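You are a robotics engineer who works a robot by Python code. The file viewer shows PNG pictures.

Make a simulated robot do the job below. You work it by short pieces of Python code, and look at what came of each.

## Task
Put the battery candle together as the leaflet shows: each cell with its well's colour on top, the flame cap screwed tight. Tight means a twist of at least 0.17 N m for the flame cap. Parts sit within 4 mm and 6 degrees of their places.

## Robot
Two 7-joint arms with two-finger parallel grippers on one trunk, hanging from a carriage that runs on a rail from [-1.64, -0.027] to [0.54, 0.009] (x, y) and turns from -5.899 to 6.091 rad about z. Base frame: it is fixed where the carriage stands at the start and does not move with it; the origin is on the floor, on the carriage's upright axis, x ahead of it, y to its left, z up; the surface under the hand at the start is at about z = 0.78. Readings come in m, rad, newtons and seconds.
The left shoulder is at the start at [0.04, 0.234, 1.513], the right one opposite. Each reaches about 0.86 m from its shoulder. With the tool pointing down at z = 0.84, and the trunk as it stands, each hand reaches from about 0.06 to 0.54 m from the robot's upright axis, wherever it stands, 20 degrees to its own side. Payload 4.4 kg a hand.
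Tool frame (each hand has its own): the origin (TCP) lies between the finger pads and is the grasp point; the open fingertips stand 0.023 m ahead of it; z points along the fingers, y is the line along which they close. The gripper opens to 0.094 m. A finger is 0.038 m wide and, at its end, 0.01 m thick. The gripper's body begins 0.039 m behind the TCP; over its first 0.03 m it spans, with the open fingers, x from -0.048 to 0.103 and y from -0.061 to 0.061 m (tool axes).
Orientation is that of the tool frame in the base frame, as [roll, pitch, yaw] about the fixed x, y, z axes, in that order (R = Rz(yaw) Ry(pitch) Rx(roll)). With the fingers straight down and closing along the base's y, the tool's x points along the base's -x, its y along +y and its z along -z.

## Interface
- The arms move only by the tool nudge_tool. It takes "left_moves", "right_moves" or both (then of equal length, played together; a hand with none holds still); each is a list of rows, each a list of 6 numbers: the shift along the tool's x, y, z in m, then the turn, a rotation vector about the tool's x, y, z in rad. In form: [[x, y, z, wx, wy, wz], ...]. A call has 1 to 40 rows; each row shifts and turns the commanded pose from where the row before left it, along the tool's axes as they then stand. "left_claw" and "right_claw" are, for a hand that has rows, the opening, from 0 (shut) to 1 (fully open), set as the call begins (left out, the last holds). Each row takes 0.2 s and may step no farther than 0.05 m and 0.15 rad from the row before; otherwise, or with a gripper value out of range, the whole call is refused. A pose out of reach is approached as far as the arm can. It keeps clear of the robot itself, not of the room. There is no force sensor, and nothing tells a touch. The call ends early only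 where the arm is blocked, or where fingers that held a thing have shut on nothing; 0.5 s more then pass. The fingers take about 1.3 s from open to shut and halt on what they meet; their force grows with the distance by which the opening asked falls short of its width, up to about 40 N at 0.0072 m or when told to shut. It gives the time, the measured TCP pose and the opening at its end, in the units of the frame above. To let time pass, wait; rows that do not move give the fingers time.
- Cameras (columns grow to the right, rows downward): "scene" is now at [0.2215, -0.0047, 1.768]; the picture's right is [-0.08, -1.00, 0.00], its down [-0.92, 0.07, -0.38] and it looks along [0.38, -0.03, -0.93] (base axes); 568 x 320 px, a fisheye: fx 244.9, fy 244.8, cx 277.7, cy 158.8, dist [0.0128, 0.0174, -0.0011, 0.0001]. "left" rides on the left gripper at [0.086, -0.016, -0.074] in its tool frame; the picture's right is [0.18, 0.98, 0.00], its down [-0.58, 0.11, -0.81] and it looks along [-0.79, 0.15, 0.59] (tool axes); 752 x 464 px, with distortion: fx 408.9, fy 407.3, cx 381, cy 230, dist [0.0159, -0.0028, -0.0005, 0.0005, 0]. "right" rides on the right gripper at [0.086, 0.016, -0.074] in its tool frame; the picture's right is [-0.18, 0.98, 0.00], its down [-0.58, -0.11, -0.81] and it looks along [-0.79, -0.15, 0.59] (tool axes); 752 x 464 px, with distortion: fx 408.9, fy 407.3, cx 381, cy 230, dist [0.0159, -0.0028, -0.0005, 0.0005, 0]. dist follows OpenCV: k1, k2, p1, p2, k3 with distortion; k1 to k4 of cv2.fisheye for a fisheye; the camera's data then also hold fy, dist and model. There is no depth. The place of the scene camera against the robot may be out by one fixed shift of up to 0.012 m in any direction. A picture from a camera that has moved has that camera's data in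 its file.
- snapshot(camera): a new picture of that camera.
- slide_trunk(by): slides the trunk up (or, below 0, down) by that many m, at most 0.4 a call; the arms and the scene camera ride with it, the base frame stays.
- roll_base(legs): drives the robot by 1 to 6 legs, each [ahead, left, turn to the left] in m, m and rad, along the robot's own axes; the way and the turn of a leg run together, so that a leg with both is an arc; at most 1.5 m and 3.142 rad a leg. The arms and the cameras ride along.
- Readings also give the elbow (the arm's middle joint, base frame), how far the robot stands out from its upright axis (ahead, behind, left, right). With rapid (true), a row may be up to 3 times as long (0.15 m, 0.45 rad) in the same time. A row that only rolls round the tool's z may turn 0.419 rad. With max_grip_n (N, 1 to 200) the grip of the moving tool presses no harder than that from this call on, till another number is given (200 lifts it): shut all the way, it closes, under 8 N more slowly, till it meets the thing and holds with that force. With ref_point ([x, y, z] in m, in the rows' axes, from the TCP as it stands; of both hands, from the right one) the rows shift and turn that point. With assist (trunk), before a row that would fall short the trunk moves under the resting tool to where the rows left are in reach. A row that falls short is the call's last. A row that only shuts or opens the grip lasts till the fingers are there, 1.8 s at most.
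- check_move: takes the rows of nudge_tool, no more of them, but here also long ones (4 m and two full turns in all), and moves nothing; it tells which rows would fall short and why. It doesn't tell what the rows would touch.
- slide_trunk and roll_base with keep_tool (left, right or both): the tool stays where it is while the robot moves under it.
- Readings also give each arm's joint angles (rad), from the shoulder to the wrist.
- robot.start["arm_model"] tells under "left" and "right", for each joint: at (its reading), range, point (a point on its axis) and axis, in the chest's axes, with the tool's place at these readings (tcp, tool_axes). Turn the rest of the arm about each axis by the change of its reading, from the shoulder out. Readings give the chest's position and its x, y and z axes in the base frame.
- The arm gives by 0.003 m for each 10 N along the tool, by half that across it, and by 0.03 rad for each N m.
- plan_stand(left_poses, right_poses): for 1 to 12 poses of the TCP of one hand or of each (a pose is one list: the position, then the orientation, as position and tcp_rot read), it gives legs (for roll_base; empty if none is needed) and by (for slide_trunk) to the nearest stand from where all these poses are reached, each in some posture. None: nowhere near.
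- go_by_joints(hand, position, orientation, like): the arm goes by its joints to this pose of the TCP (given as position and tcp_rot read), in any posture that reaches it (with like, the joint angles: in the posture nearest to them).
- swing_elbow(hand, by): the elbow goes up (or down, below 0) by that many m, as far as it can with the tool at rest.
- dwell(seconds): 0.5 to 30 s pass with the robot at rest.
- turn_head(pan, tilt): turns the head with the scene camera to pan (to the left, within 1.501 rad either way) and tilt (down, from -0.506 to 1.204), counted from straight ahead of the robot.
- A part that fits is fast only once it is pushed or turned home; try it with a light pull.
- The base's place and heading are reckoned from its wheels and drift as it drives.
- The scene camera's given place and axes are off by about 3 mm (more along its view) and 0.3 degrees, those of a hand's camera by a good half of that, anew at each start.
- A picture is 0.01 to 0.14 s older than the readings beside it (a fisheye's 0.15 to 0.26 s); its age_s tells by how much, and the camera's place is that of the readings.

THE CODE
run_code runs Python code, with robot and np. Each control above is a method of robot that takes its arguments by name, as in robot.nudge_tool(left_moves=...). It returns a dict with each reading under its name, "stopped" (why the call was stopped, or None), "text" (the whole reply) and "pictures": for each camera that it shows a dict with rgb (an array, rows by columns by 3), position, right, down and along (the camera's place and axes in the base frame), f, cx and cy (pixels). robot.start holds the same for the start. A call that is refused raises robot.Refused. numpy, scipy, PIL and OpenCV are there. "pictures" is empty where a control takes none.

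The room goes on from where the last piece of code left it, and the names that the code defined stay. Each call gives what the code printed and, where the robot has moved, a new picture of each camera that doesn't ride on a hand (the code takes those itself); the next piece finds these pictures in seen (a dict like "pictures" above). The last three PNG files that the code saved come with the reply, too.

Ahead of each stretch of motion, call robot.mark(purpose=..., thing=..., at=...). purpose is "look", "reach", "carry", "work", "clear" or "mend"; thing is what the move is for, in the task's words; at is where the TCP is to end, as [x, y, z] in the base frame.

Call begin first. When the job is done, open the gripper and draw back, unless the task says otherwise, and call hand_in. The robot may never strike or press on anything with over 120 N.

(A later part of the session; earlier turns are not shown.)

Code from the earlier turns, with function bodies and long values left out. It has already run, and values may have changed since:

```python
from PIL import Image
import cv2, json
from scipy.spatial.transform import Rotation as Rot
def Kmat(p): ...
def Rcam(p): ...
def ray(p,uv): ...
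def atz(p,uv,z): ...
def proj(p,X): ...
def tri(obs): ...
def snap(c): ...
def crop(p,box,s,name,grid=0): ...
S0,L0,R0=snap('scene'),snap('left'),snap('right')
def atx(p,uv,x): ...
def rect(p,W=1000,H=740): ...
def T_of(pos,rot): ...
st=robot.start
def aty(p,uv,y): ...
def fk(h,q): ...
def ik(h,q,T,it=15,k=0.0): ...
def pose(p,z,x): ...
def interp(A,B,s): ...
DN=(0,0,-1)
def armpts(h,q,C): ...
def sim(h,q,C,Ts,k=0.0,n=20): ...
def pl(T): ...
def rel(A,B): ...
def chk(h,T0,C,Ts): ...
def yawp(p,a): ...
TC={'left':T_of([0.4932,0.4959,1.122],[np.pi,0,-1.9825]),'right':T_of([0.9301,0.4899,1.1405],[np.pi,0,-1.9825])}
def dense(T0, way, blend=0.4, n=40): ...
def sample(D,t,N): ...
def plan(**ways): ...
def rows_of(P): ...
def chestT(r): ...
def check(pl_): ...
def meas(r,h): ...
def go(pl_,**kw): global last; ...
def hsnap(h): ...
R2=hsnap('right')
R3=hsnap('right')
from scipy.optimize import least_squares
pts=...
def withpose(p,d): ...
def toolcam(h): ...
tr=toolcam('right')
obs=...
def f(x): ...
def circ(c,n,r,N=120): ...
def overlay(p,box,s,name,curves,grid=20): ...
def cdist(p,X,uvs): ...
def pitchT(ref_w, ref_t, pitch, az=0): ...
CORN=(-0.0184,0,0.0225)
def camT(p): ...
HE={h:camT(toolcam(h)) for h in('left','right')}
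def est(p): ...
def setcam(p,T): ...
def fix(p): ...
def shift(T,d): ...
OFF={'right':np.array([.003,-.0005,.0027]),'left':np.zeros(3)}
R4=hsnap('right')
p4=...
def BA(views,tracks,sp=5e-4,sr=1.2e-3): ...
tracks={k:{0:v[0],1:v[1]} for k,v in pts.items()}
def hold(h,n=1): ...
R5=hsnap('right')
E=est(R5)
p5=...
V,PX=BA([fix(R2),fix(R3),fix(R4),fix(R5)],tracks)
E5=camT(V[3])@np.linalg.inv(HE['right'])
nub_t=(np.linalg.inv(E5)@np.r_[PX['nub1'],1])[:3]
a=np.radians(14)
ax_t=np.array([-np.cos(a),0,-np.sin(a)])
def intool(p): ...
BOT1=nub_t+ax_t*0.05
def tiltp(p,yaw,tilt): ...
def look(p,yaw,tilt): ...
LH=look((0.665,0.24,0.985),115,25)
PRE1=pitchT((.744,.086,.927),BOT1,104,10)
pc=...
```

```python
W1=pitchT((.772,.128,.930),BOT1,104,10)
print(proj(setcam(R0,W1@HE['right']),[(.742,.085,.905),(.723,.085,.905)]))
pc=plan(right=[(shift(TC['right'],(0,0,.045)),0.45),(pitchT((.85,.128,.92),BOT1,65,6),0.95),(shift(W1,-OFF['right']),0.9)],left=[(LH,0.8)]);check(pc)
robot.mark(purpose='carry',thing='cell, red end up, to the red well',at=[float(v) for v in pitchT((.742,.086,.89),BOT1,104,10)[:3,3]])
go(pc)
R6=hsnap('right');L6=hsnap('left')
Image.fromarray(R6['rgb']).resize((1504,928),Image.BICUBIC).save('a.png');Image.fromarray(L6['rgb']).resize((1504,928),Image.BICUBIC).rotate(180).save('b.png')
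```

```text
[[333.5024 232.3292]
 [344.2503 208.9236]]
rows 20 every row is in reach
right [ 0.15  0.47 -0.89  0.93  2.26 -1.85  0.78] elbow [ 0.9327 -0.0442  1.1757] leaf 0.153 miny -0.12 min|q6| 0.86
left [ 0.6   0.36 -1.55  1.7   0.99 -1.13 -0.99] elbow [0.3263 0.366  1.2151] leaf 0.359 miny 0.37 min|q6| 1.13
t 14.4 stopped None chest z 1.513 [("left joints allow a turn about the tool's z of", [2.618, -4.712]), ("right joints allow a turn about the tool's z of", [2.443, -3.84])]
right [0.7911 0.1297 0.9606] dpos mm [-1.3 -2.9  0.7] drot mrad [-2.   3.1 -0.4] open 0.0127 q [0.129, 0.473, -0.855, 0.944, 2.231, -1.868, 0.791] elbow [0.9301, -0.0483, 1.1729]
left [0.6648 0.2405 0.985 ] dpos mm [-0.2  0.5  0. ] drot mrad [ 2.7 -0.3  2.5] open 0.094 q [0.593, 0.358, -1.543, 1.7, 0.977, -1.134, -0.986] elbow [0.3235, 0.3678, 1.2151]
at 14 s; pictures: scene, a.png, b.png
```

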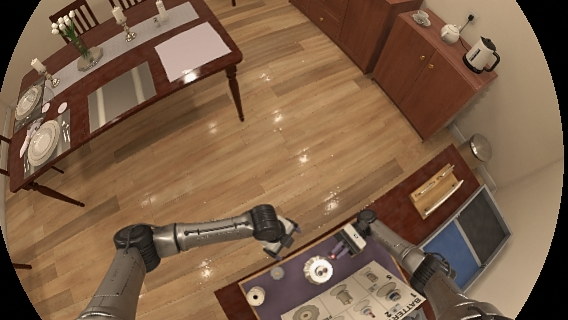

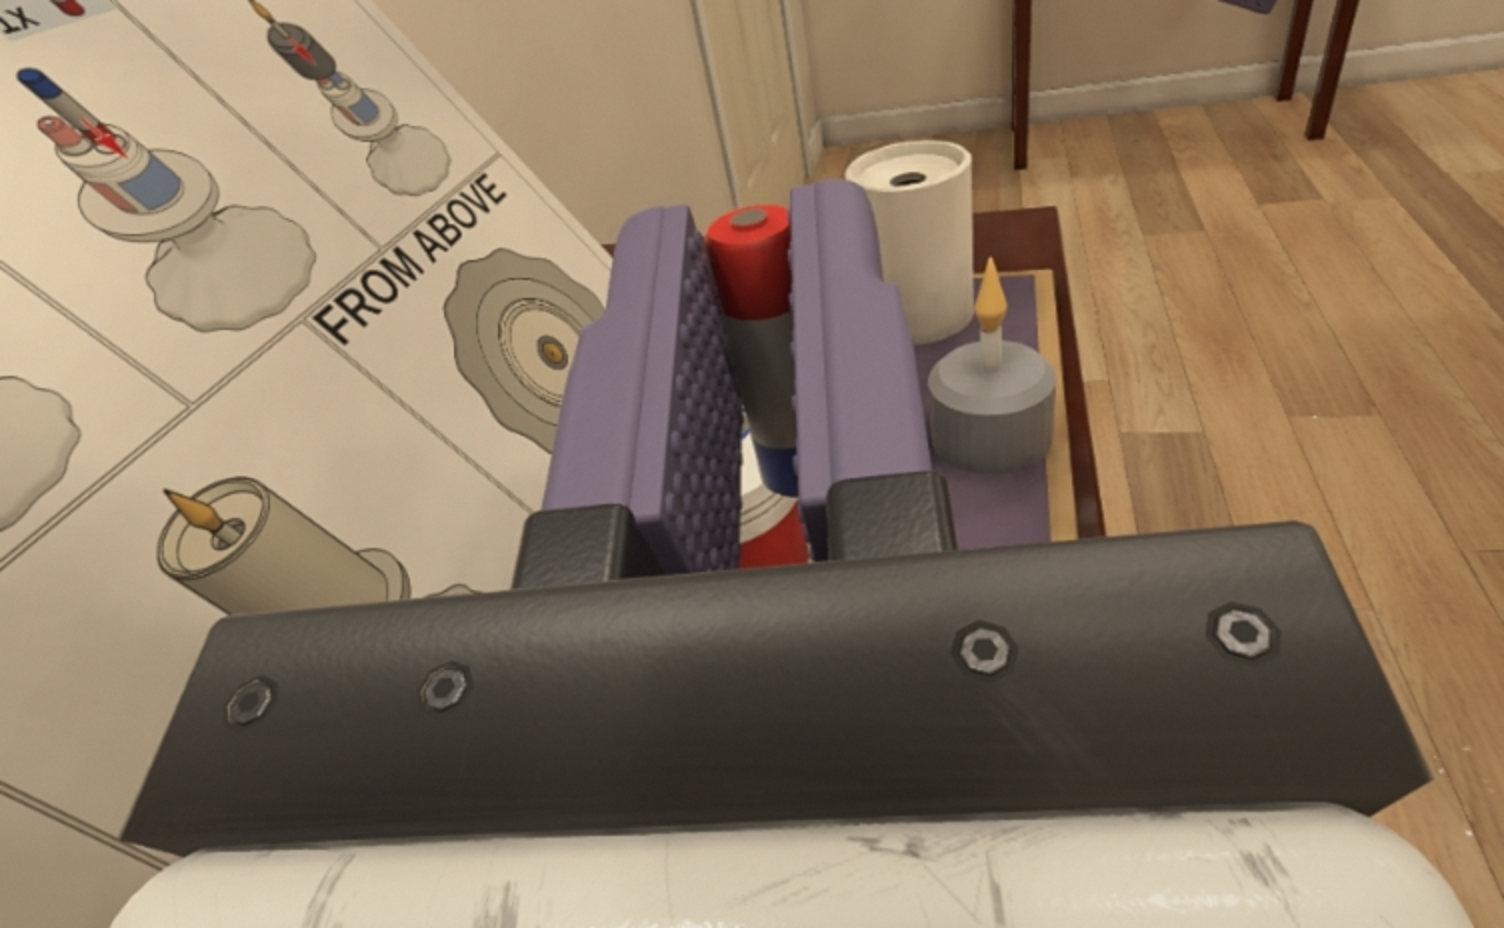

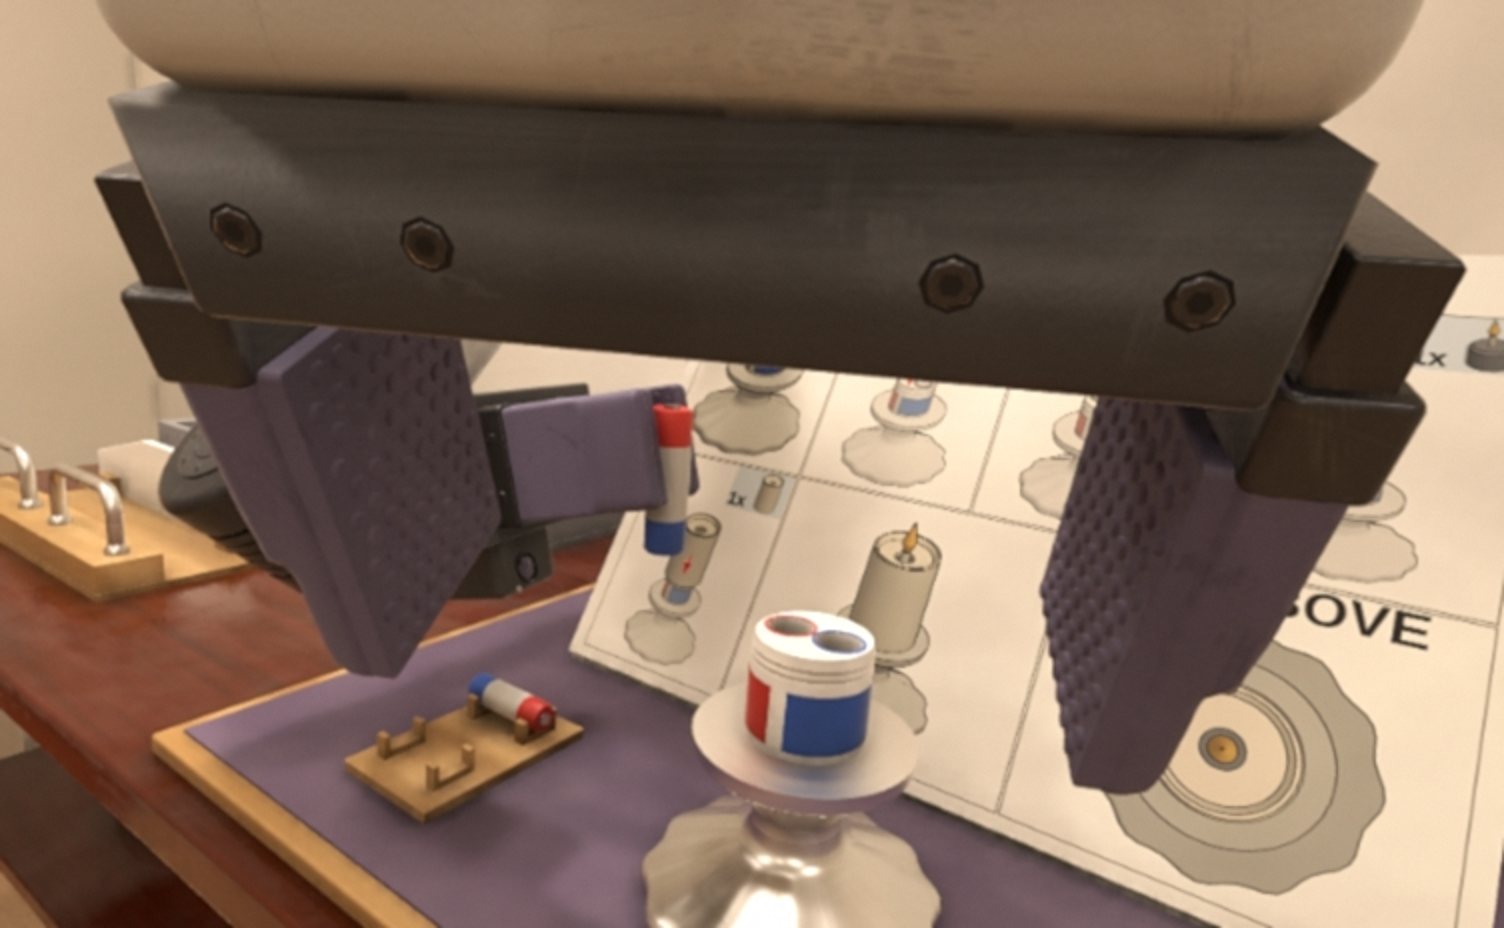

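```python
crop(L6,(280,45,440,280),6,'a.png',10)
crop(L6,(450,45,590,135),10,'b.png',10)
crop(R6,(340,90,420,290),7,'c.png',10)
```

```text
at 14 s; pictures: a.png, b.png, c.png
```

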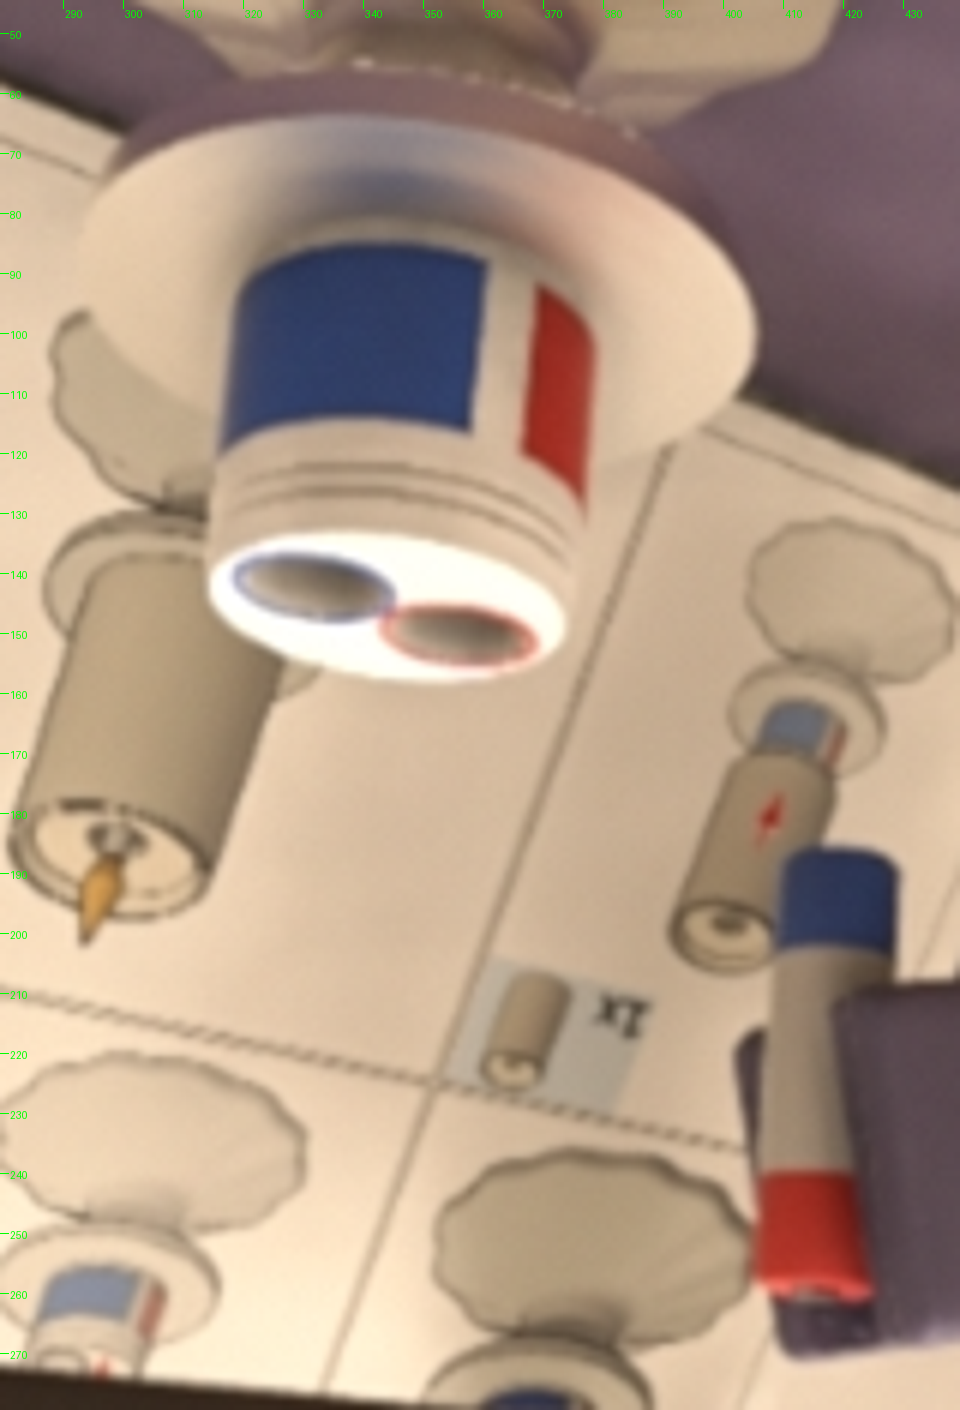

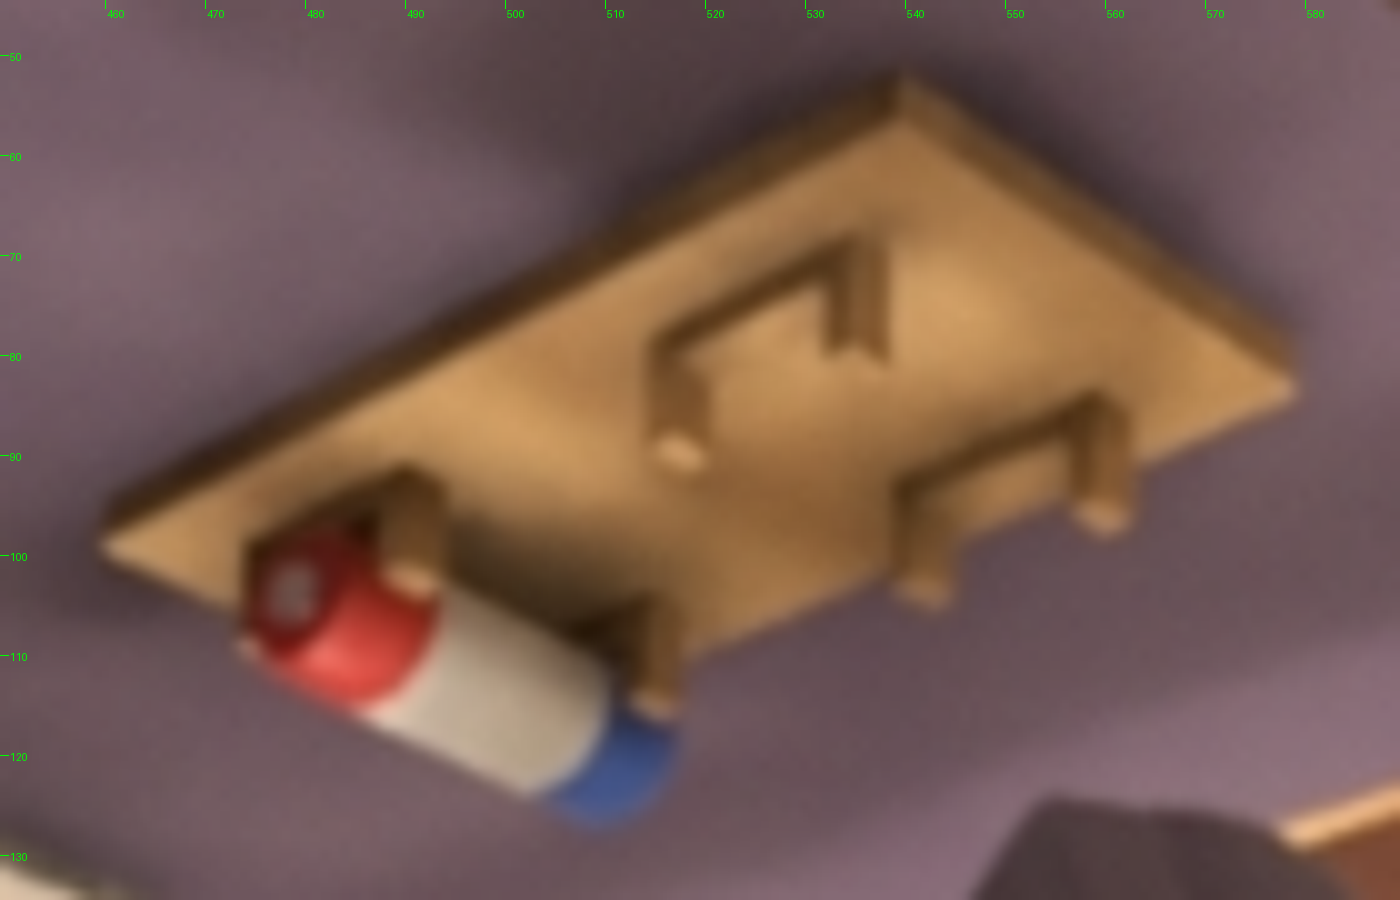

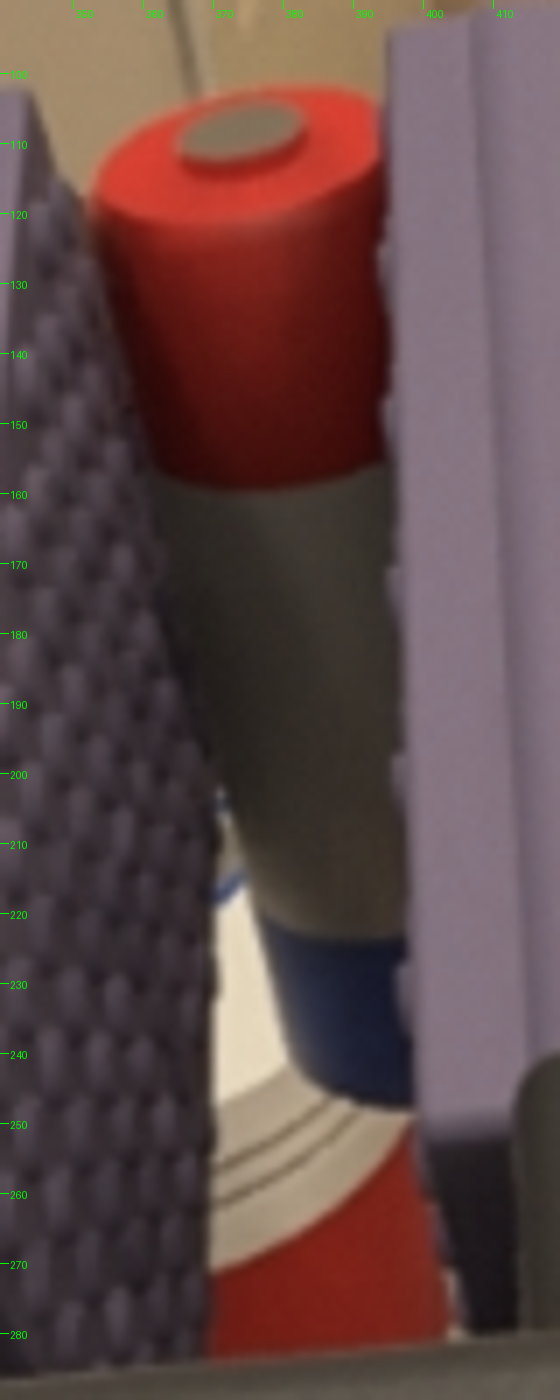

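```python
class Fit:
    def __init__(s): s.P={};s.pr={};s.res={}
    def par(s,n,v,sig=None):
        s.P[n]=np.atleast_1d(np.array(v,float))
        if sig is not None: s.pr[n]=(s.P[n].copy(),np.array(sig,float))
    def solve(s,free=None,show=True,loss='soft_l1'):
        free=free or list(s.P);ix=np.cumsum([0]+[len(s.P[n]) for n in free])
        def un(x):
            P=dict(s.P);P.update({n:x[ix[i]:ix[i+1]] for i,n in enumerate(free)});return P
        def f(x):
            P=un(x);return np.concatenate([np.ravel(g(P)) for g in s.res.values()]+[(P[n]-v)/g for n,(v,g) in s.pr.items()])
        r=least_squares(f,np.concatenate([s.P[n] for n in free]),x_scale=1e-3,loss=loss,f_scale=2,max_nfev=40,ftol=1e-5)
        s.P=un(r.x);sd=np.sqrt(np.diag(np.linalg.pinv(r.jac.T@r.jac)));s.sd={n:sd[ix[i]:ix[i+1]] for i,n in enumerate(free)}
        if show:
            print('cost',r.cost,len(r.fun),{k:round(float(np.sqrt(np.mean(np.ravel(g(dict(s.P)))**2))),1) for k,g in s.res.items()})
            for n in (free if show is True else show): print(n,np.round(s.P[n]*1e3,1),'+-',np.round(s.sd[n]*1e3,1))
def dT(d):
    T=np.eye(4);T[:3,:3]=cv2.Rodrigues(np.array(d[3:],float))[0];T[:3,3]=d[:3];return T
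F=Fit();VW={}
F.par('he_left',np.zeros(6),[1.3e-3]*3+[2.5e-3]*3);F.par('he_right',np.zeros(6),[1.3e-3]*3+[2.5e-3]*3)
F.par('base0',np.zeros(6),[.01,.01,3e-4,3e-4,3e-4,.02])
def addview(n,p,old=False):
    VW[n]=(p,est(p),old);F.par('v_'+n,np.zeros(6),[5e-4]*3+[1.2e-3]*3)
def TT(P,n):
    if ('T',n) not in P:
        p,E,old=VW[n];T=E@dT(P['v_'+n]);P['T',n]=dT(P['base0'])@T if old else T
    return P['T',n]
def CAM(P,n):
    if ('C',n) not in P:
        h=VW[n][0]['h'];P['C',n]=TT(P,n)@HE[h]@dT(P['he_'+h])
    return P['C',n]
def pj(C,X):
    c=(np.array(X,float).reshape(-1,3)-C[:3,3])@C[:3,:3];x=c[:,0]/c[:,2];y=c[:,1]/c[:,2];r2=x*x+y*y;k=1+.0159*r2-.0028*r2*r2;p1,p2=-.0005,.0005
    return np.c_[408.9*(x*k+2*p1*x*y+p2*(r2+2*x*x))+381,407.3*(y*k+p1*(r2+2*y*y)+2*p2*x*y)+230]
def cd(C,X,uvs):
    A=pj(C,X);E=np.roll(A,-1,0)-A;U=np.array(uvs,float)[:,None]-A;t=np.clip((U*E).sum(2)/(E*E).sum(1),0,1);D=U-t[...,None]*E;d=np.linalg.norm(D,axis=2);i=d.argmin(1);j=np.arange(len(i))
    return d[j,i]*np.sign(E[i,0]*D[j,i,1]-E[i,1]*D[j,i,0])
def cp(o,s,pts): return np.array(pts,float)/s+o-0.5
UP=(0,0,1)
def hc(P,k): return circ((*P['hold'],P[k][0]),UP,P[k][1])
def well(P,sg): w=P['well'];return np.r_[P['hold']+sg*w,P['top'][0]]
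def opt(n,k,fn,uv,sig=.4): F.res[n+':'+k]=lambda P:(pj(CAM(P,n),fn(P))-uv)/sig
def ocirc(n,k,fn,uvs,sig=.4): F.res[n+':'+k]=lambda P:cd(CAM(P,n),fn(P),uvs)/sig
def onamed(n,k,uv,sig=.4): opt(n,k,lambda P:P[k],np.array(uv),sig)
def ohc(n,k,uvs,sig=.4): ocirc(n,k,lambda P:hc(P,k),uvs,sig)
for h,p in(('left',L0),('right',R0)): p['h']=h;p['TM']=meas(st,h)
for n,p in dict(R2=R2,R3=R3,R4=R4,R5=R5,R6=R6,L6=L6).items(): addview(n,p)
addview('L0',L0,True);addview('R0',R0,True)
for k in ('nub1','nub2','plA','plB','plC','ch2b','ch2far','leaf'):
    F.par(k,PX[k])
    for i,uv in tracks[k].items(): onamed('R%d'%(i+2),k,uv)
for k,uv in dict(nub2=(294,592),plA=(98,546),plB=(903,120),plC=(1299,391)).items(): onamed('L6',k,cp((450,45),10,uv))
onamed('L0','nub1',(262.8,221.5),.6);onamed('L0','nub2',(231.3,218.3),.6);onamed('R0','nub1',(673.8,106.8),.6);onamed('L0','plB',(278.3,214.8),.6);onamed('R0','plB',(691,95),.6)
F.par('flame',(.599,.153,.864));onamed('L0','flame',(266.5,100),.6);onamed('R6','flame',(495,128),.6)
F.par('hold',(.733,.086));F.par('top',(.905,.021));F.par('bt',(.89,.022));F.par('bb',(.868,.022));F.par('dish',(.865,.042));F.par('well',(.009,0))
o=(280,45)
ohc('L6','top',cp(o,6,[(208,582),(260,543),(350,531),(450,542),(530,578),(566,625),(530,668),(440,682),(340,668),(250,633)]))
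ohc('L6','bt',cp(o,6,[(222,455),(280,425),(350,417),(420,421),(471,433),(522,453),(560,478)]))
ohc('L6','bb',cp(o,6,[(245,282),(300,252),(380,242),(440,248),(488,261),(540,284),(575,312),(595,350)]))
ohc('L6','dish',cp(o,6,[(110,180),(200,130),(340,114),(500,134),(620,180),(720,250),(757,330),(730,398),(92,312)]))
F.res['rb']=lambda P:(P['bt'][1]-P['bb'][1])/1e-4
opt('L6','red',lambda P:well(P,1),cp(o,6,(459,634.5)),.25);opt('L6','blue',lambda P:well(P,-1),cp(o,6,(313.5,587.5)),.25)
ohc('R6','top',cp((340,90),7,[(216,1104),(255,1090),(285,1074)]));ohc('R6','bt',cp((340,90),7,[(212,1274),(280,1250),(350,1200),(400,1145)]))
ohc('R0','top',cp((600,0),6,[(642,300),(680,210),(760,130),(860,68),(670,348),(740,366),(800,355)]),.6);opt('R0','red',lambda P:well(P,1),cp((600,0),6,(804,284)),.5)
ohc('R0','dish',cp((600,0),6,[(440,8),(380,110),(354,210),(400,310),(510,349),(620,334)]),.6)
ohc('L0','dish',cp((180,0),5,[(258,815),(320,860),(360,930),(330,995),(270,1016)]),.6)
# pads of the right hand fix its camera
F.par('pad',(.0184,.0223,.001),[5e-4,5e-4,1e-3])
F.res['padR']=lambda P:np.concatenate([pj(HE['right']@dT(P['he_right']),[P['pad'][0]*(1-2*k),s*(o_/2+P['pad'][2]),P['pad'][1]])[0]-uv for k,s,o_,uv in obs])/.6
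obsL=[(0,1,.094,(553.5,124.3)),(1,1,.094,(501.5,203.3)),(0,-1,.094,(215,70.8)),(1,-1,.094,(230.5,169))]
F.res['padL']=lambda P:np.concatenate([pj(HE['left']@dT(P['he_left']),[P['pad'][0]*(1-2*k),s*(o_/2+P['pad'][2]),P['pad'][1]])[0]-uv for k,s,o_,uv in obsL])/.8
F.par('c1',(nub_t[0],0,nub_t[2],np.radians(14)),[3e-3,2e-4,3e-3,.03]);F.par('cell',(.0503,.00715),[7e-4,2e-4])
def cellpt(P,n,c,s_):
    x=P[c];ax=np.array([-np.cos(x[3]),0,-np.sin(x[3])]);T=TT(P,n);return T[:3,:3]@(x[:3]+ax*s_)+T[:3,3],T[:3,:3]@ax
def cell_own(n):
    opt(n,'nub',lambda P:cellpt(P,n,'c1',0)[0],(373.9,108.2))
    ocirc(n,'cbot',lambda P:circ(*cellpt(P,n,'c1',P['cell'][0]),P['cell'][1]),cp((340,90),7,[(290,1062),(320,1090),(370,1107),(410,1111)]))
    ocirc(n,'ctop',lambda P:circ(*cellpt(P,n,'c1',.001),P['cell'][1]),cp((340,90),7,[(92,195),(120,140),(200,100),(300,86),(370,102),(370,165),(300,208),(200,226),(120,218)]),.8)
cell_own('R6')
opt('L6','nub',lambda P:cellpt(P,'L6x' if 0 else 'R6','c1',0)[0],(414.8,260.5),.5)
ocirc('L6','cbot',lambda P:circ(*cellpt(P,'R6','c1',P['cell'][0]),P['cell'][1]),cp(o,6,[(783,860),(805,848),(840,847),(875,853),(898,872)]))
import time;t0=time.time();F.solve();print(time.time()-t0)
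P=dict(F.P);print('red',well(P,1),'blue',well(P,-1),'cell bottom',cellpt(P,'R6','c1',P['cell'][0]))
```

```text
cost 47.50529823782317 259 {'R2:nub1': 0.6, 'R3:nub1': 0.6, 'R4:nub1': 0.3, 'R2:nub2': 0.5, 'R3:nub2': 1.1, 'R4:nub2': 0.7, 'R5:nub2': 3.2, 'R2:plA': 0.2, 'R3:plA': 1.0, 'R4:plA': 1.1, 'R5:plA': 1.1, 'R2:plB': 0.4, 'R3:plB': 0.8, 'R4:plB': 0.5, 'R5:plB': 0.2, 'R2:plC': 0.4, 'R3:plC': 0.1, 'R2:ch2b': 0.1, 'R3:ch2b': 0.3, 'R4:ch2b': 0.1, 'R5:ch2b': 0.3, 'R2:ch2far': 1.0, 'R3:ch2far': 0.8, 'R2:leaf': 0.5, 'R3:leaf': 0.2, 'R4:leaf': 0.6, 'L6:nub2': 1.0, 'L6:plA': 0.8, 'L6:plB': 0.3, 'L6:plC': 1.0, 'L0:nub1': 0.4, 'L0:nub2': 0.8, 'R0:nub1': 0.5, 'L0:plB': 0.8, 'R0:plB': 1.0, 'L0:flame': 0.1, 'R6:flame': 0.1, 'L6:top': 1.0, 'L6:bt': 0.2, 'L6:bb': 0.2, 'L6:dish': 0.9, 'rb': 0.1, 'L6:red': 0.2, 'L6:blue': 0.3, 'R6:top': 1.1, 'R6:bt': 0.6, 'R0:top': 0.4, 'R0:red': 0.2, 'R0:dish': 0.5, 'L0:dish': 0.4, 'padR': 0.6, 'padL': 0.2, 'R6:nub': 0.5, 'R6:cbot': 0.8, 'R6:ctop': 0.7, 'L6:nub': 0.4, 'L6:cbot': 0.4}
he_left [-0.6 -0.2 -1.5 -0.7  0.5  0.1] +- [0.3 0.4 0.5 1.6 1.6 1.4]
he_right [ 0.   0.1  0.1  1.6 -1.1  0.5] +- [0.2 0.4 0.4 1.9 1.7 1.3]
base0 [ 0.3  4.   0.  -0.  -0.  -4.3] +- [1.1 2.9 0.3 0.3 0.3 3.8]
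v_R2 [ 0.3 -0.   0.3 -0.1  0.1  0.7] +- [0.3 0.4 0.4 1.1 1.2 1.1]
v_R3 [-0.5 -0.3 -0.   0.5  0.3 -0.5] +- [0.3 0.3 0.3 1.1 1.2 1.1]
v_R4 [ 0.3  0.8  0.3 -0.3 -0.1  0.4] +- [0.3 0.3 0.3 1.1 1.2 1. ]
v_R5 [ 0.2 -0.6 -0.1  0.  -0.1 -0.4] +- [0.3 0.3 0.3 1.1 1.2 1.1]
v_R6 [ 0.4 -0.2 -0.1  0.   0.   0. ] +- [0.5 0.4 0.4 1.2 1.2 1.2]
v_L6 [ 0.3  0.2 -0.  -0.4  0.3 -0.5] +- [0.5 0.4 0.4 1.1 1.1 1.2]
v_L0 [ 0.  -0.1 -0.1  0.2 -0.5  0.3] +- [0.5 0.5 0.5 1.2 1.1 1.2]
v_R0 [-0.   0.1  0.  -0.1  0.3 -0.1] +- [0.5 0.5 0.5 1.1 1.2 1.2]
nub1 [875.2 128.7 808.5] +- [0.5 0.4 0.8]
nub2 [875.7  79.7 807.8] +- [0.6 0.7 0.9]
plA [870.9  58.9 796.2] +- [0.6 0.8 1. ]
plB [870.3 150.4 796.7] +- [0.5 0.3 0.7]
plC [930.1 150.4 797.1] +- [0.8 0.4 0.9]
ch2b [885.3  91.1 808.9] +- [0.7 0.6 1. ]
ch2far [916.4  91.3 807.5] +- [1.  0.7 1.1]
leaf [941.    1.9 797.1] +- [1.6 1.8 1.7]
flame [589.7 157.4 879.2] +- [0.8 0.7 0.7]
hold [729.5  90. ] +- [0.4 0.5]
top [900.7  21.2] +- [0.4 0.1]
bt [887.2  22.1] +- [0.5 0.2]
bb [865.9  22.1] +- [0.5 0.2]
dish [862.7  41.2] +- [0.5 0.2]
well [9.8 0.2] +- [0.2 0.2]
pad [18.4 22.6  1.1] +- [0.1 0.4 0.2]
c1 [ 12.4  -0.   25.8 255.3] +- [0.4 0.1 0.6 6.7]
cell [49.3  6.8] +- [0.3 0.1]
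11.648329734802246
red [0.7393 0.0902 0.9007] blue [0.7197 0.0899 0.9007] cell bottom (array([0.7712, 0.126 , 0.9301]), array([ 0.0081,  0.0003, -1.    ]))
at 14 s; pictures: none, as the robot has not moved
```

```python
def align(h,Tnow,pt,ax,target,axt=(0,0,-1)):
    # rigid motion taking point pt / axis ax to target / axt, applied to the commanded pose
    R=Rot.from_rotvec(np.cross(ax,axt)).as_matrix();Tn=np.eye(4);Tn[:3,:3]=R@Tnow[:3,:3];Tn[:3,3]=np.array(target)+R@(Tnow[:3,3]-pt)
    return TC[h]@np.linalg.inv(Tnow)@Tn
b,ax=cellpt(P,'R6','c1',P['cell'][0])
A=align('right',TT(P,'R6'),b,ax,well(P,1)+[0,0,.004])
pc=plan(right=[(shift(A,(0,0,.012)),0.35),(A,0.15)]);check(pc);go(pc)
R7=hsnap('right');L7=hsnap('left');print(1e3*(est(R7)[:3,3]-TC['right'][:3,3]),1e3*(TT(P,'R6')[:3,3]-R6['TC'][:3,3]))
addview('R7',R7);P=dict(F.P);print(cellpt(P,'R7','c1',P['cell'][0]))
crop(L7,(305,115,405,245),10,'a.png',10)
overlay(setcam(L7,CAM(P,'L6')),(305,115,405,245),10,'b.png',[hc(P,'top'),circ(*cellpt(P,'R7','c1',P['cell'][0]),.007,40),circ(*cellpt(P,'R7','c1',.001),.007,40),circ(well(P,1),UP,.008,40)],10)
crop(R7,(230,90,530,300),5,'c.png',10)
```

```text
rows 5 every row is in reach
right [ 0.08  0.43 -0.88  0.88  2.19 -1.84  0.7 ] elbow [ 0.9084 -0.0584  1.1648] leaf 0.138 miny -0.07 min|q6| 1.82
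t 15.9 stopped None chest z 1.5129 [("right joints allow a turn about the tool's z of", [2.443, -3.665])]
right [0.7622 0.0941 0.9324] dpos mm [ 1.4 -2.7 -1.7] drot mrad [-1.1 -5.9  4.6] open 0.0127 q [0.084, 0.438, -0.904, 0.888, 2.201, -1.831, 0.689] elbow [0.9134, -0.0571, 1.1693]
[ 1.0309 -2.0672 -1.1052] [ 0.1037 -2.7877  1.1432]
(array([0.7406, 0.0909, 0.9021]), array([ 0.0092,  0.0008, -1.    ]))
at 16 s; pictures: scene, a.png, b.png, c.png
```

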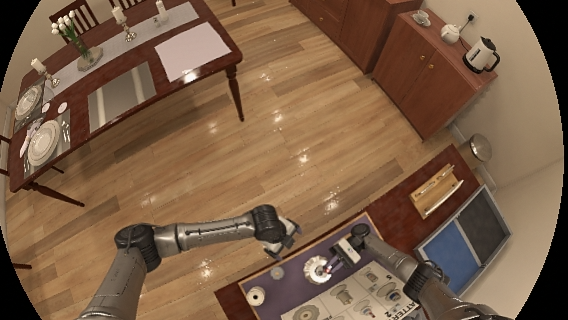

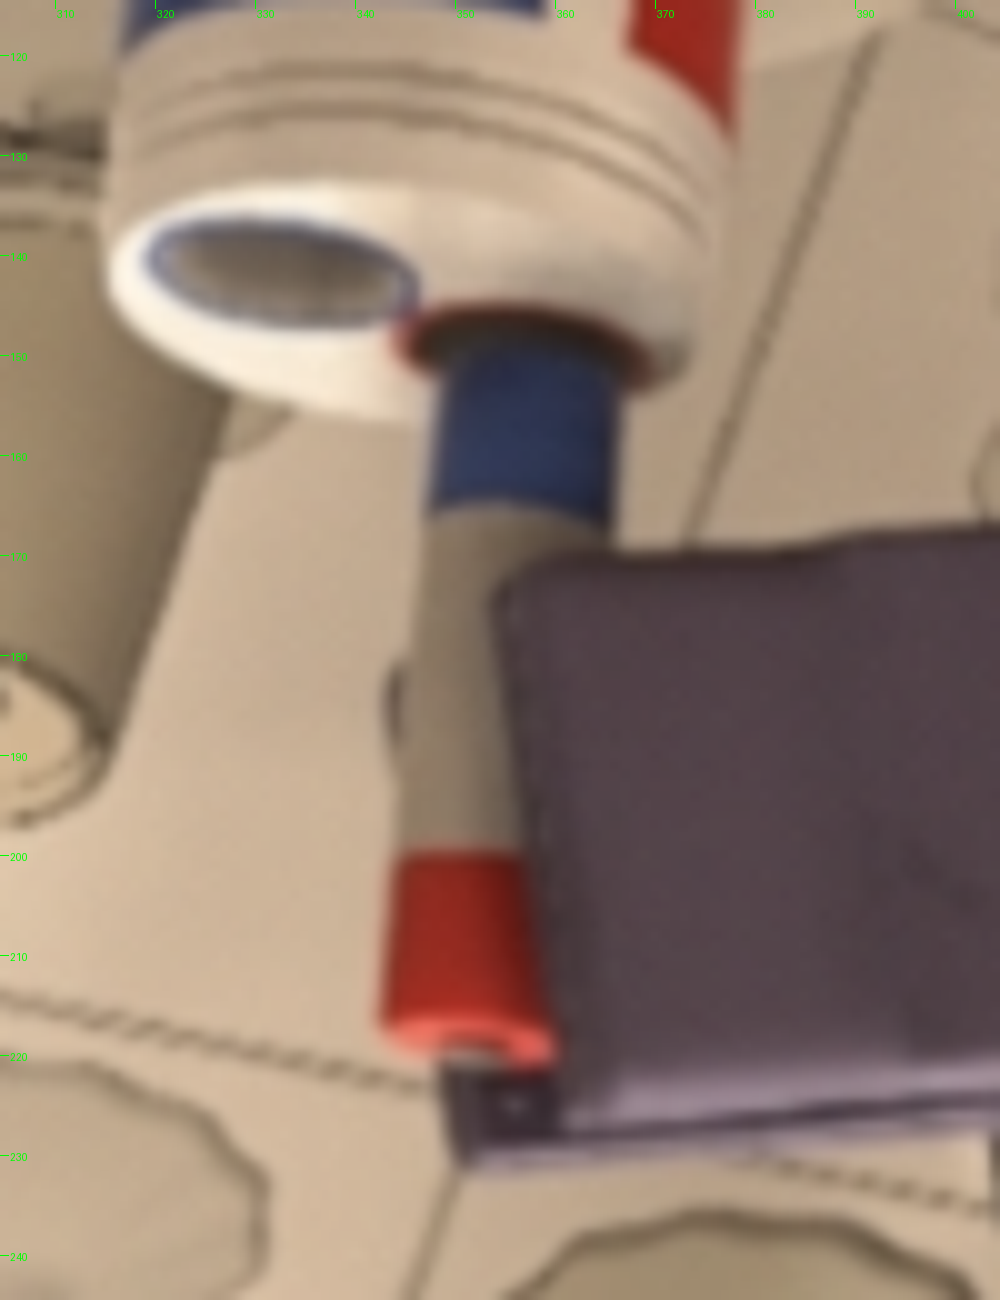

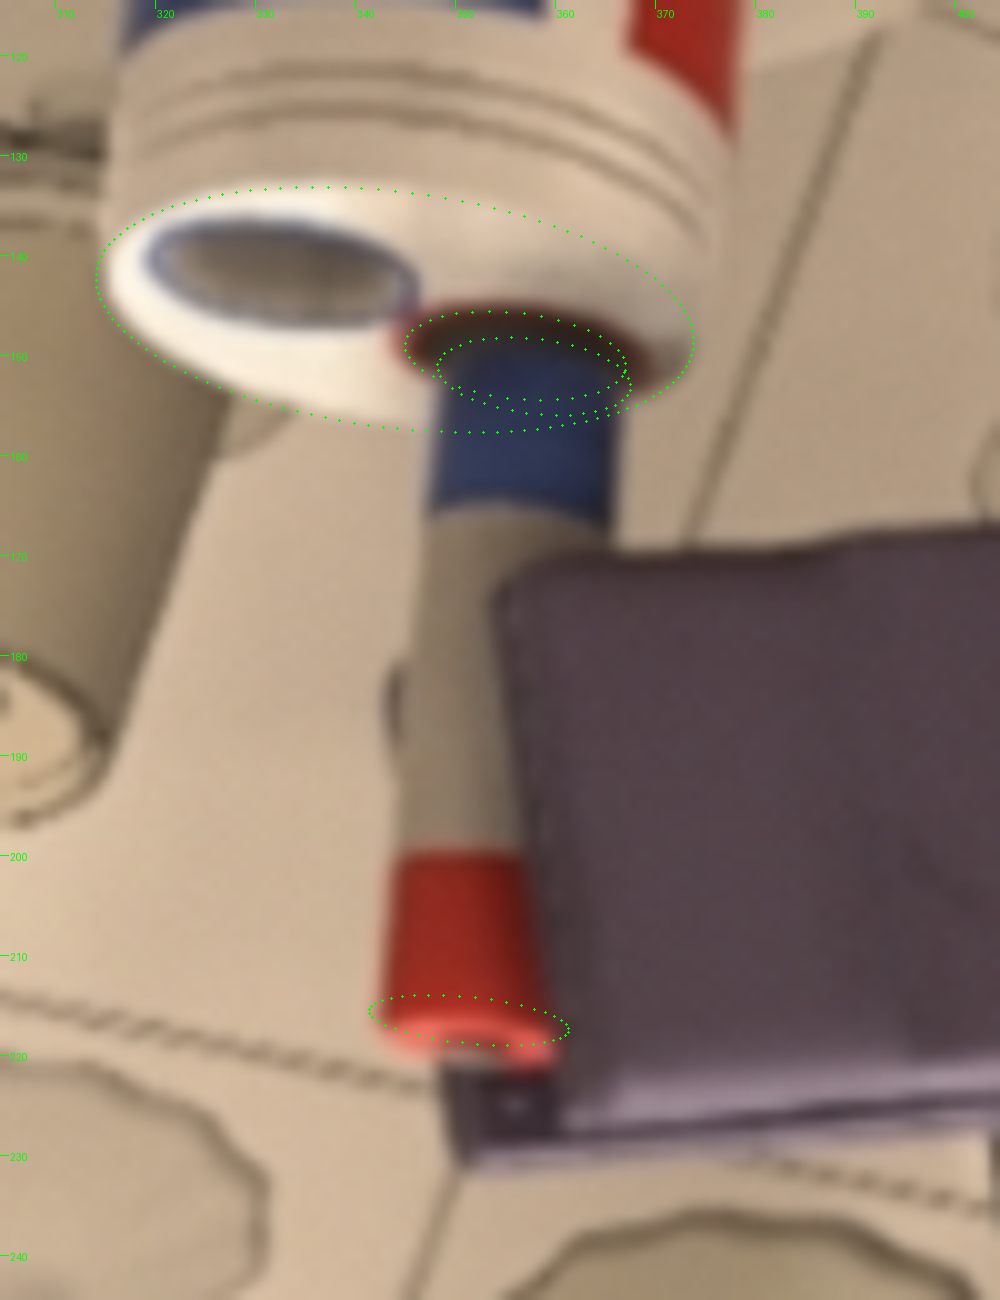

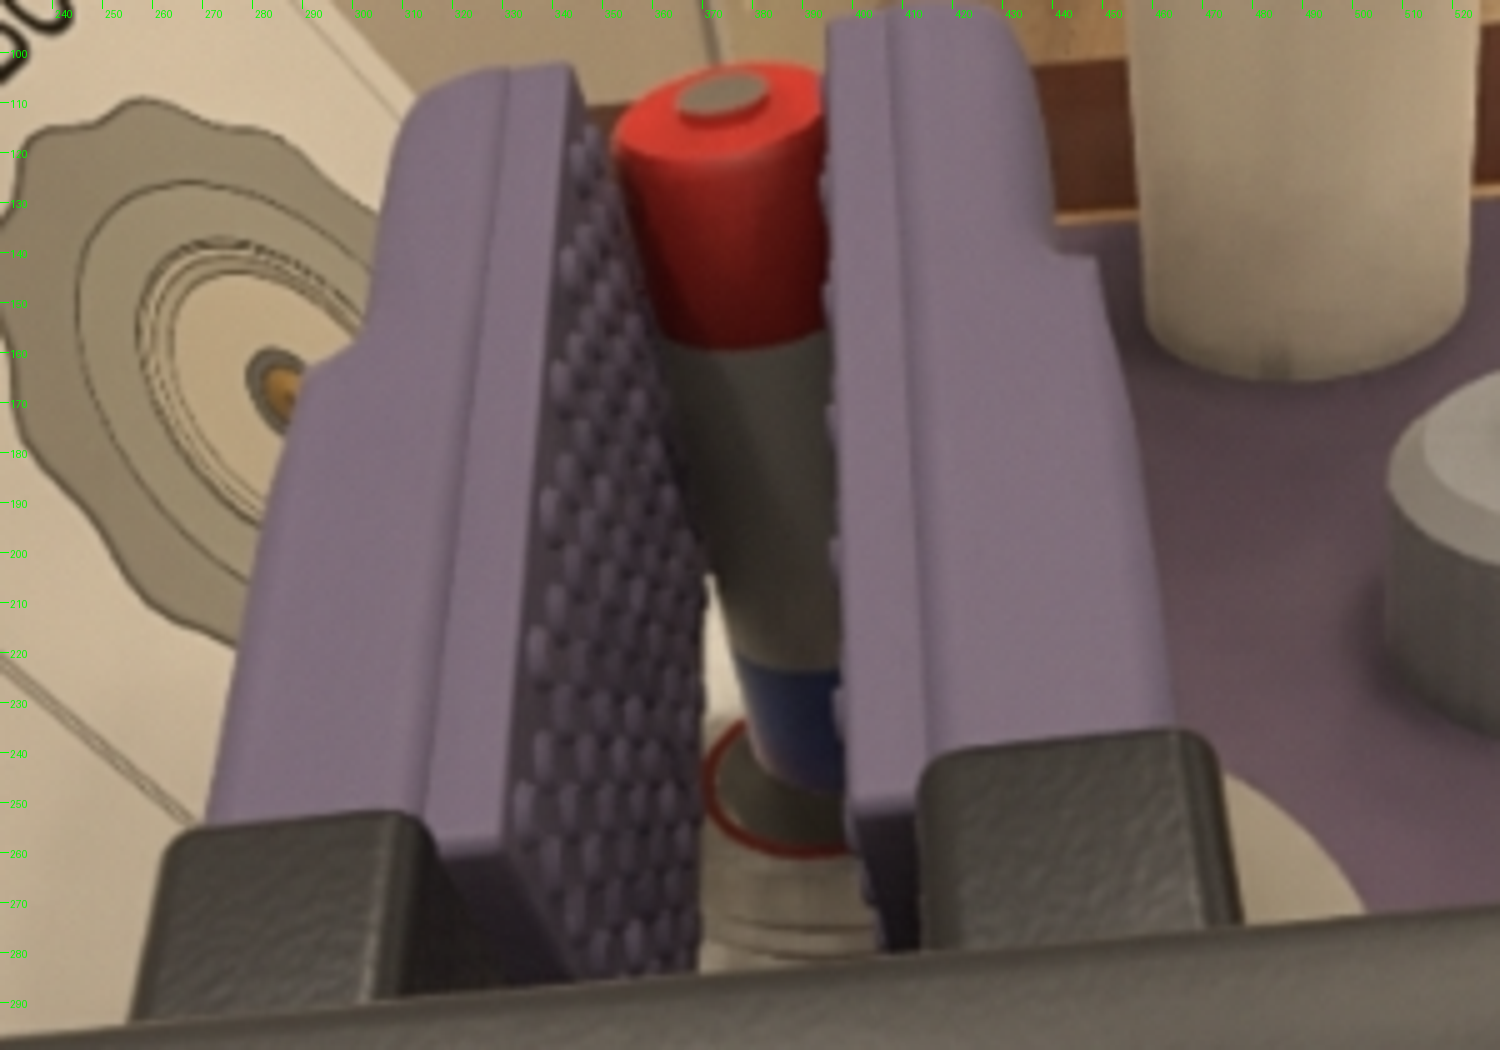

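```python
def rays(C,uvs):
    n=cv2.undistortPoints(np.array(uvs,float).reshape(-1,1,2),Kmat(L0),np.array(L0['dist'],float)).reshape(-1,2);return np.c_[n,np.ones(len(n))]@C[:3,:3].T
def osil(n,k,fn,uvs,sig=2.5e-4):
    def g(P):
        c,ax,r=fn(P);C=CAM(P,n);m=np.cross(rays(C,uvs),ax);m/=np.linalg.norm(m,axis=1,keepdims=True);return (np.abs(m@(c-C[:3,3]))-r)/sig
    F.res[n+':'+k]=g
addview('L7',L7);F.par('ring',.009)
o=(305,115)
opt('L7','blue',lambda P:well(P,-1),cp(o,10,(282,275)),.25)
ocirc('L7','redring',lambda P:circ(well(P,1),UP,P['ring'][0]),cp(o,10,[(400,345),(450,312),(520,307),(600,330),(650,370)]))
ocirc('L7','bluering',lambda P:circ(well(P,-1),UP,P['ring'][0]),cp(o,10,[(153,256),(411,292),(250,223),(310,326)]))
opt('L7','nub',lambda P:cellpt(P,'R7','c1',0)[0],cp(o,10,(467,1052)),.5)
osil('L7','sil',lambda P:(*cellpt(P,'R7','c1',0),P['cell'][1]),cp(o,10,[(440,385),(424,510),(397,850),(381,1020),(623,410),(614,520)]))
ocirc('R7','redring',lambda P:circ(well(P,1),UP,P['ring'][0]),cp((230,90),5,[(740,722),(714,752),(709,780),(725,820),(760,843),(800,852),(840,848)]))
ohc('R7','dish',cp((230,90),5,[(1230,773),(1290,810),(1340,865),(1366,910)]))
F.solve(show=['hold','top','dish','well','ring','c1','cell','v_R7','v_L7'])
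P=dict(F.P);b,ax=cellpt(P,'R7','c1',P['cell'][0]);print(well(P,1),1e3*(b-well(P,1)),ax)
```

```text
cost 62.38069363748714 301 {'R2:nub1': 0.7, 'R3:nub1': 0.6, 'R4:nub1': 0.4, 'R2:nub2': 0.5, 'R3:nub2': 1.1, 'R4:nub2': 0.7, 'R5:nub2': 3.2, 'R2:plA': 0.2, 'R3:plA': 1.0, 'R4:plA': 1.1, 'R5:plA': 1.2, 'R2:plB': 0.3, 'R3:plB': 0.8, 'R4:plB': 0.5, 'R5:plB': 0.2, 'R2:plC': 0.5, 'R3:plC': 0.1, 'R2:ch2b': 0.1, 'R3:ch2b': 0.3, 'R4:ch2b': 0.1, 'R5:ch2b': 0.3, 'R2:ch2far': 1.0, 'R3:ch2far': 0.8, 'R2:leaf': 0.4, 'R3:leaf': 0.2, 'R4:leaf': 0.6, 'L6:nub2': 1.0, 'L6:plA': 0.8, 'L6:plB': 0.2, 'L6:plC': 1.0, 'L0:nub1': 0.5, 'L0:nub2': 0.9, 'R0:nub1': 0.3, 'L0:plB': 0.9, 'R0:plB': 1.1, 'L0:flame': 0.2, 'R6:flame': 0.1, 'L6:top': 1.0, 'L6:bt': 0.2, 'L6:bb': 0.2, 'L6:dish': 0.8, 'rb': 0.1, 'L6:red': 0.4, 'L6:blue': 0.4, 'R6:top': 1.2, 'R6:bt': 0.6, 'R0:top': 0.4, 'R0:red': 0.4, 'R0:dish': 0.5, 'L0:dish': 0.4, 'padR': 0.7, 'padL': 0.2, 'R6:nub': 0.8, 'R6:cbot': 1.0, 'R6:ctop': 0.6, 'L6:nub': 0.7, 'L6:cbot': 0.4, 'L7:blue': 0.5, 'L7:redring': 0.6, 'L7:bluering': 0.6, 'L7:nub': 0.5, 'L7:sil': 0.7, 'R7:redring': 0.8, 'R7:dish': 0.8}
hold [730.   89.4] +- [0.4 0.4]
top [900.2  21.2] +- [0.4 0.1]
dish [862.   41.2] +- [0.4 0.1]
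well [10.   0.1] +- [0.1 0.1]
ring [9.1] +- [0.1]
c1 [ 12.8   0.   25.6 246.1] +- [0.3 0.1 0.5 4.7]
cell [49.4  6.7] +- [0.2 0.1]
v_R7 [ 0.8  0.6  0.9 -0.   0.4 -0.3] +- [0.4 0.4 0.5 1.2 1.2 1.2]
v_L7 [ 0.4 -0.   0.3 -0.1  0.4  0.1] +- [0.5 0.4 0.5 1.2 1.2 1.2]
[0.7399 0.0894 0.9002] [-0.2241  2.003   3.1035] [-0.0001 -0.0006 -1.    ]
at 16 s; pictures: none, as the robot has not moved
```

```python
go(plan(right=[(shift(TC['right'],(.0002,-.002,-.002)),0.1)]))
R8=hsnap('right');L8=hsnap('left');print(1e3*(est(R8)[:3,3]-TC['right'][:3,3]))
crop(L8,(305,115,405,245),10,'a.png',10)
crop(R8,(350,210,420,290),12,'b.png',10)
```

```text
t 16.6 stopped None chest z 1.5129 [("right joints allow a turn about the tool's z of", [2.443, -3.665])]
right [0.7613 0.0934 0.9318] dpos mm [ 0.3 -1.4 -0.3] drot mrad [-0.4 -5.8  1.5] open 0.0127 q [0.084, 0.435, -0.906, 0.878, 2.199, -1.833, 0.682] elbow [0.9109, -0.0591, 1.1691]
[ 0.6281 -1.305  -0.3074]
at 17 s; pictures: scene, a.png, b.png
```

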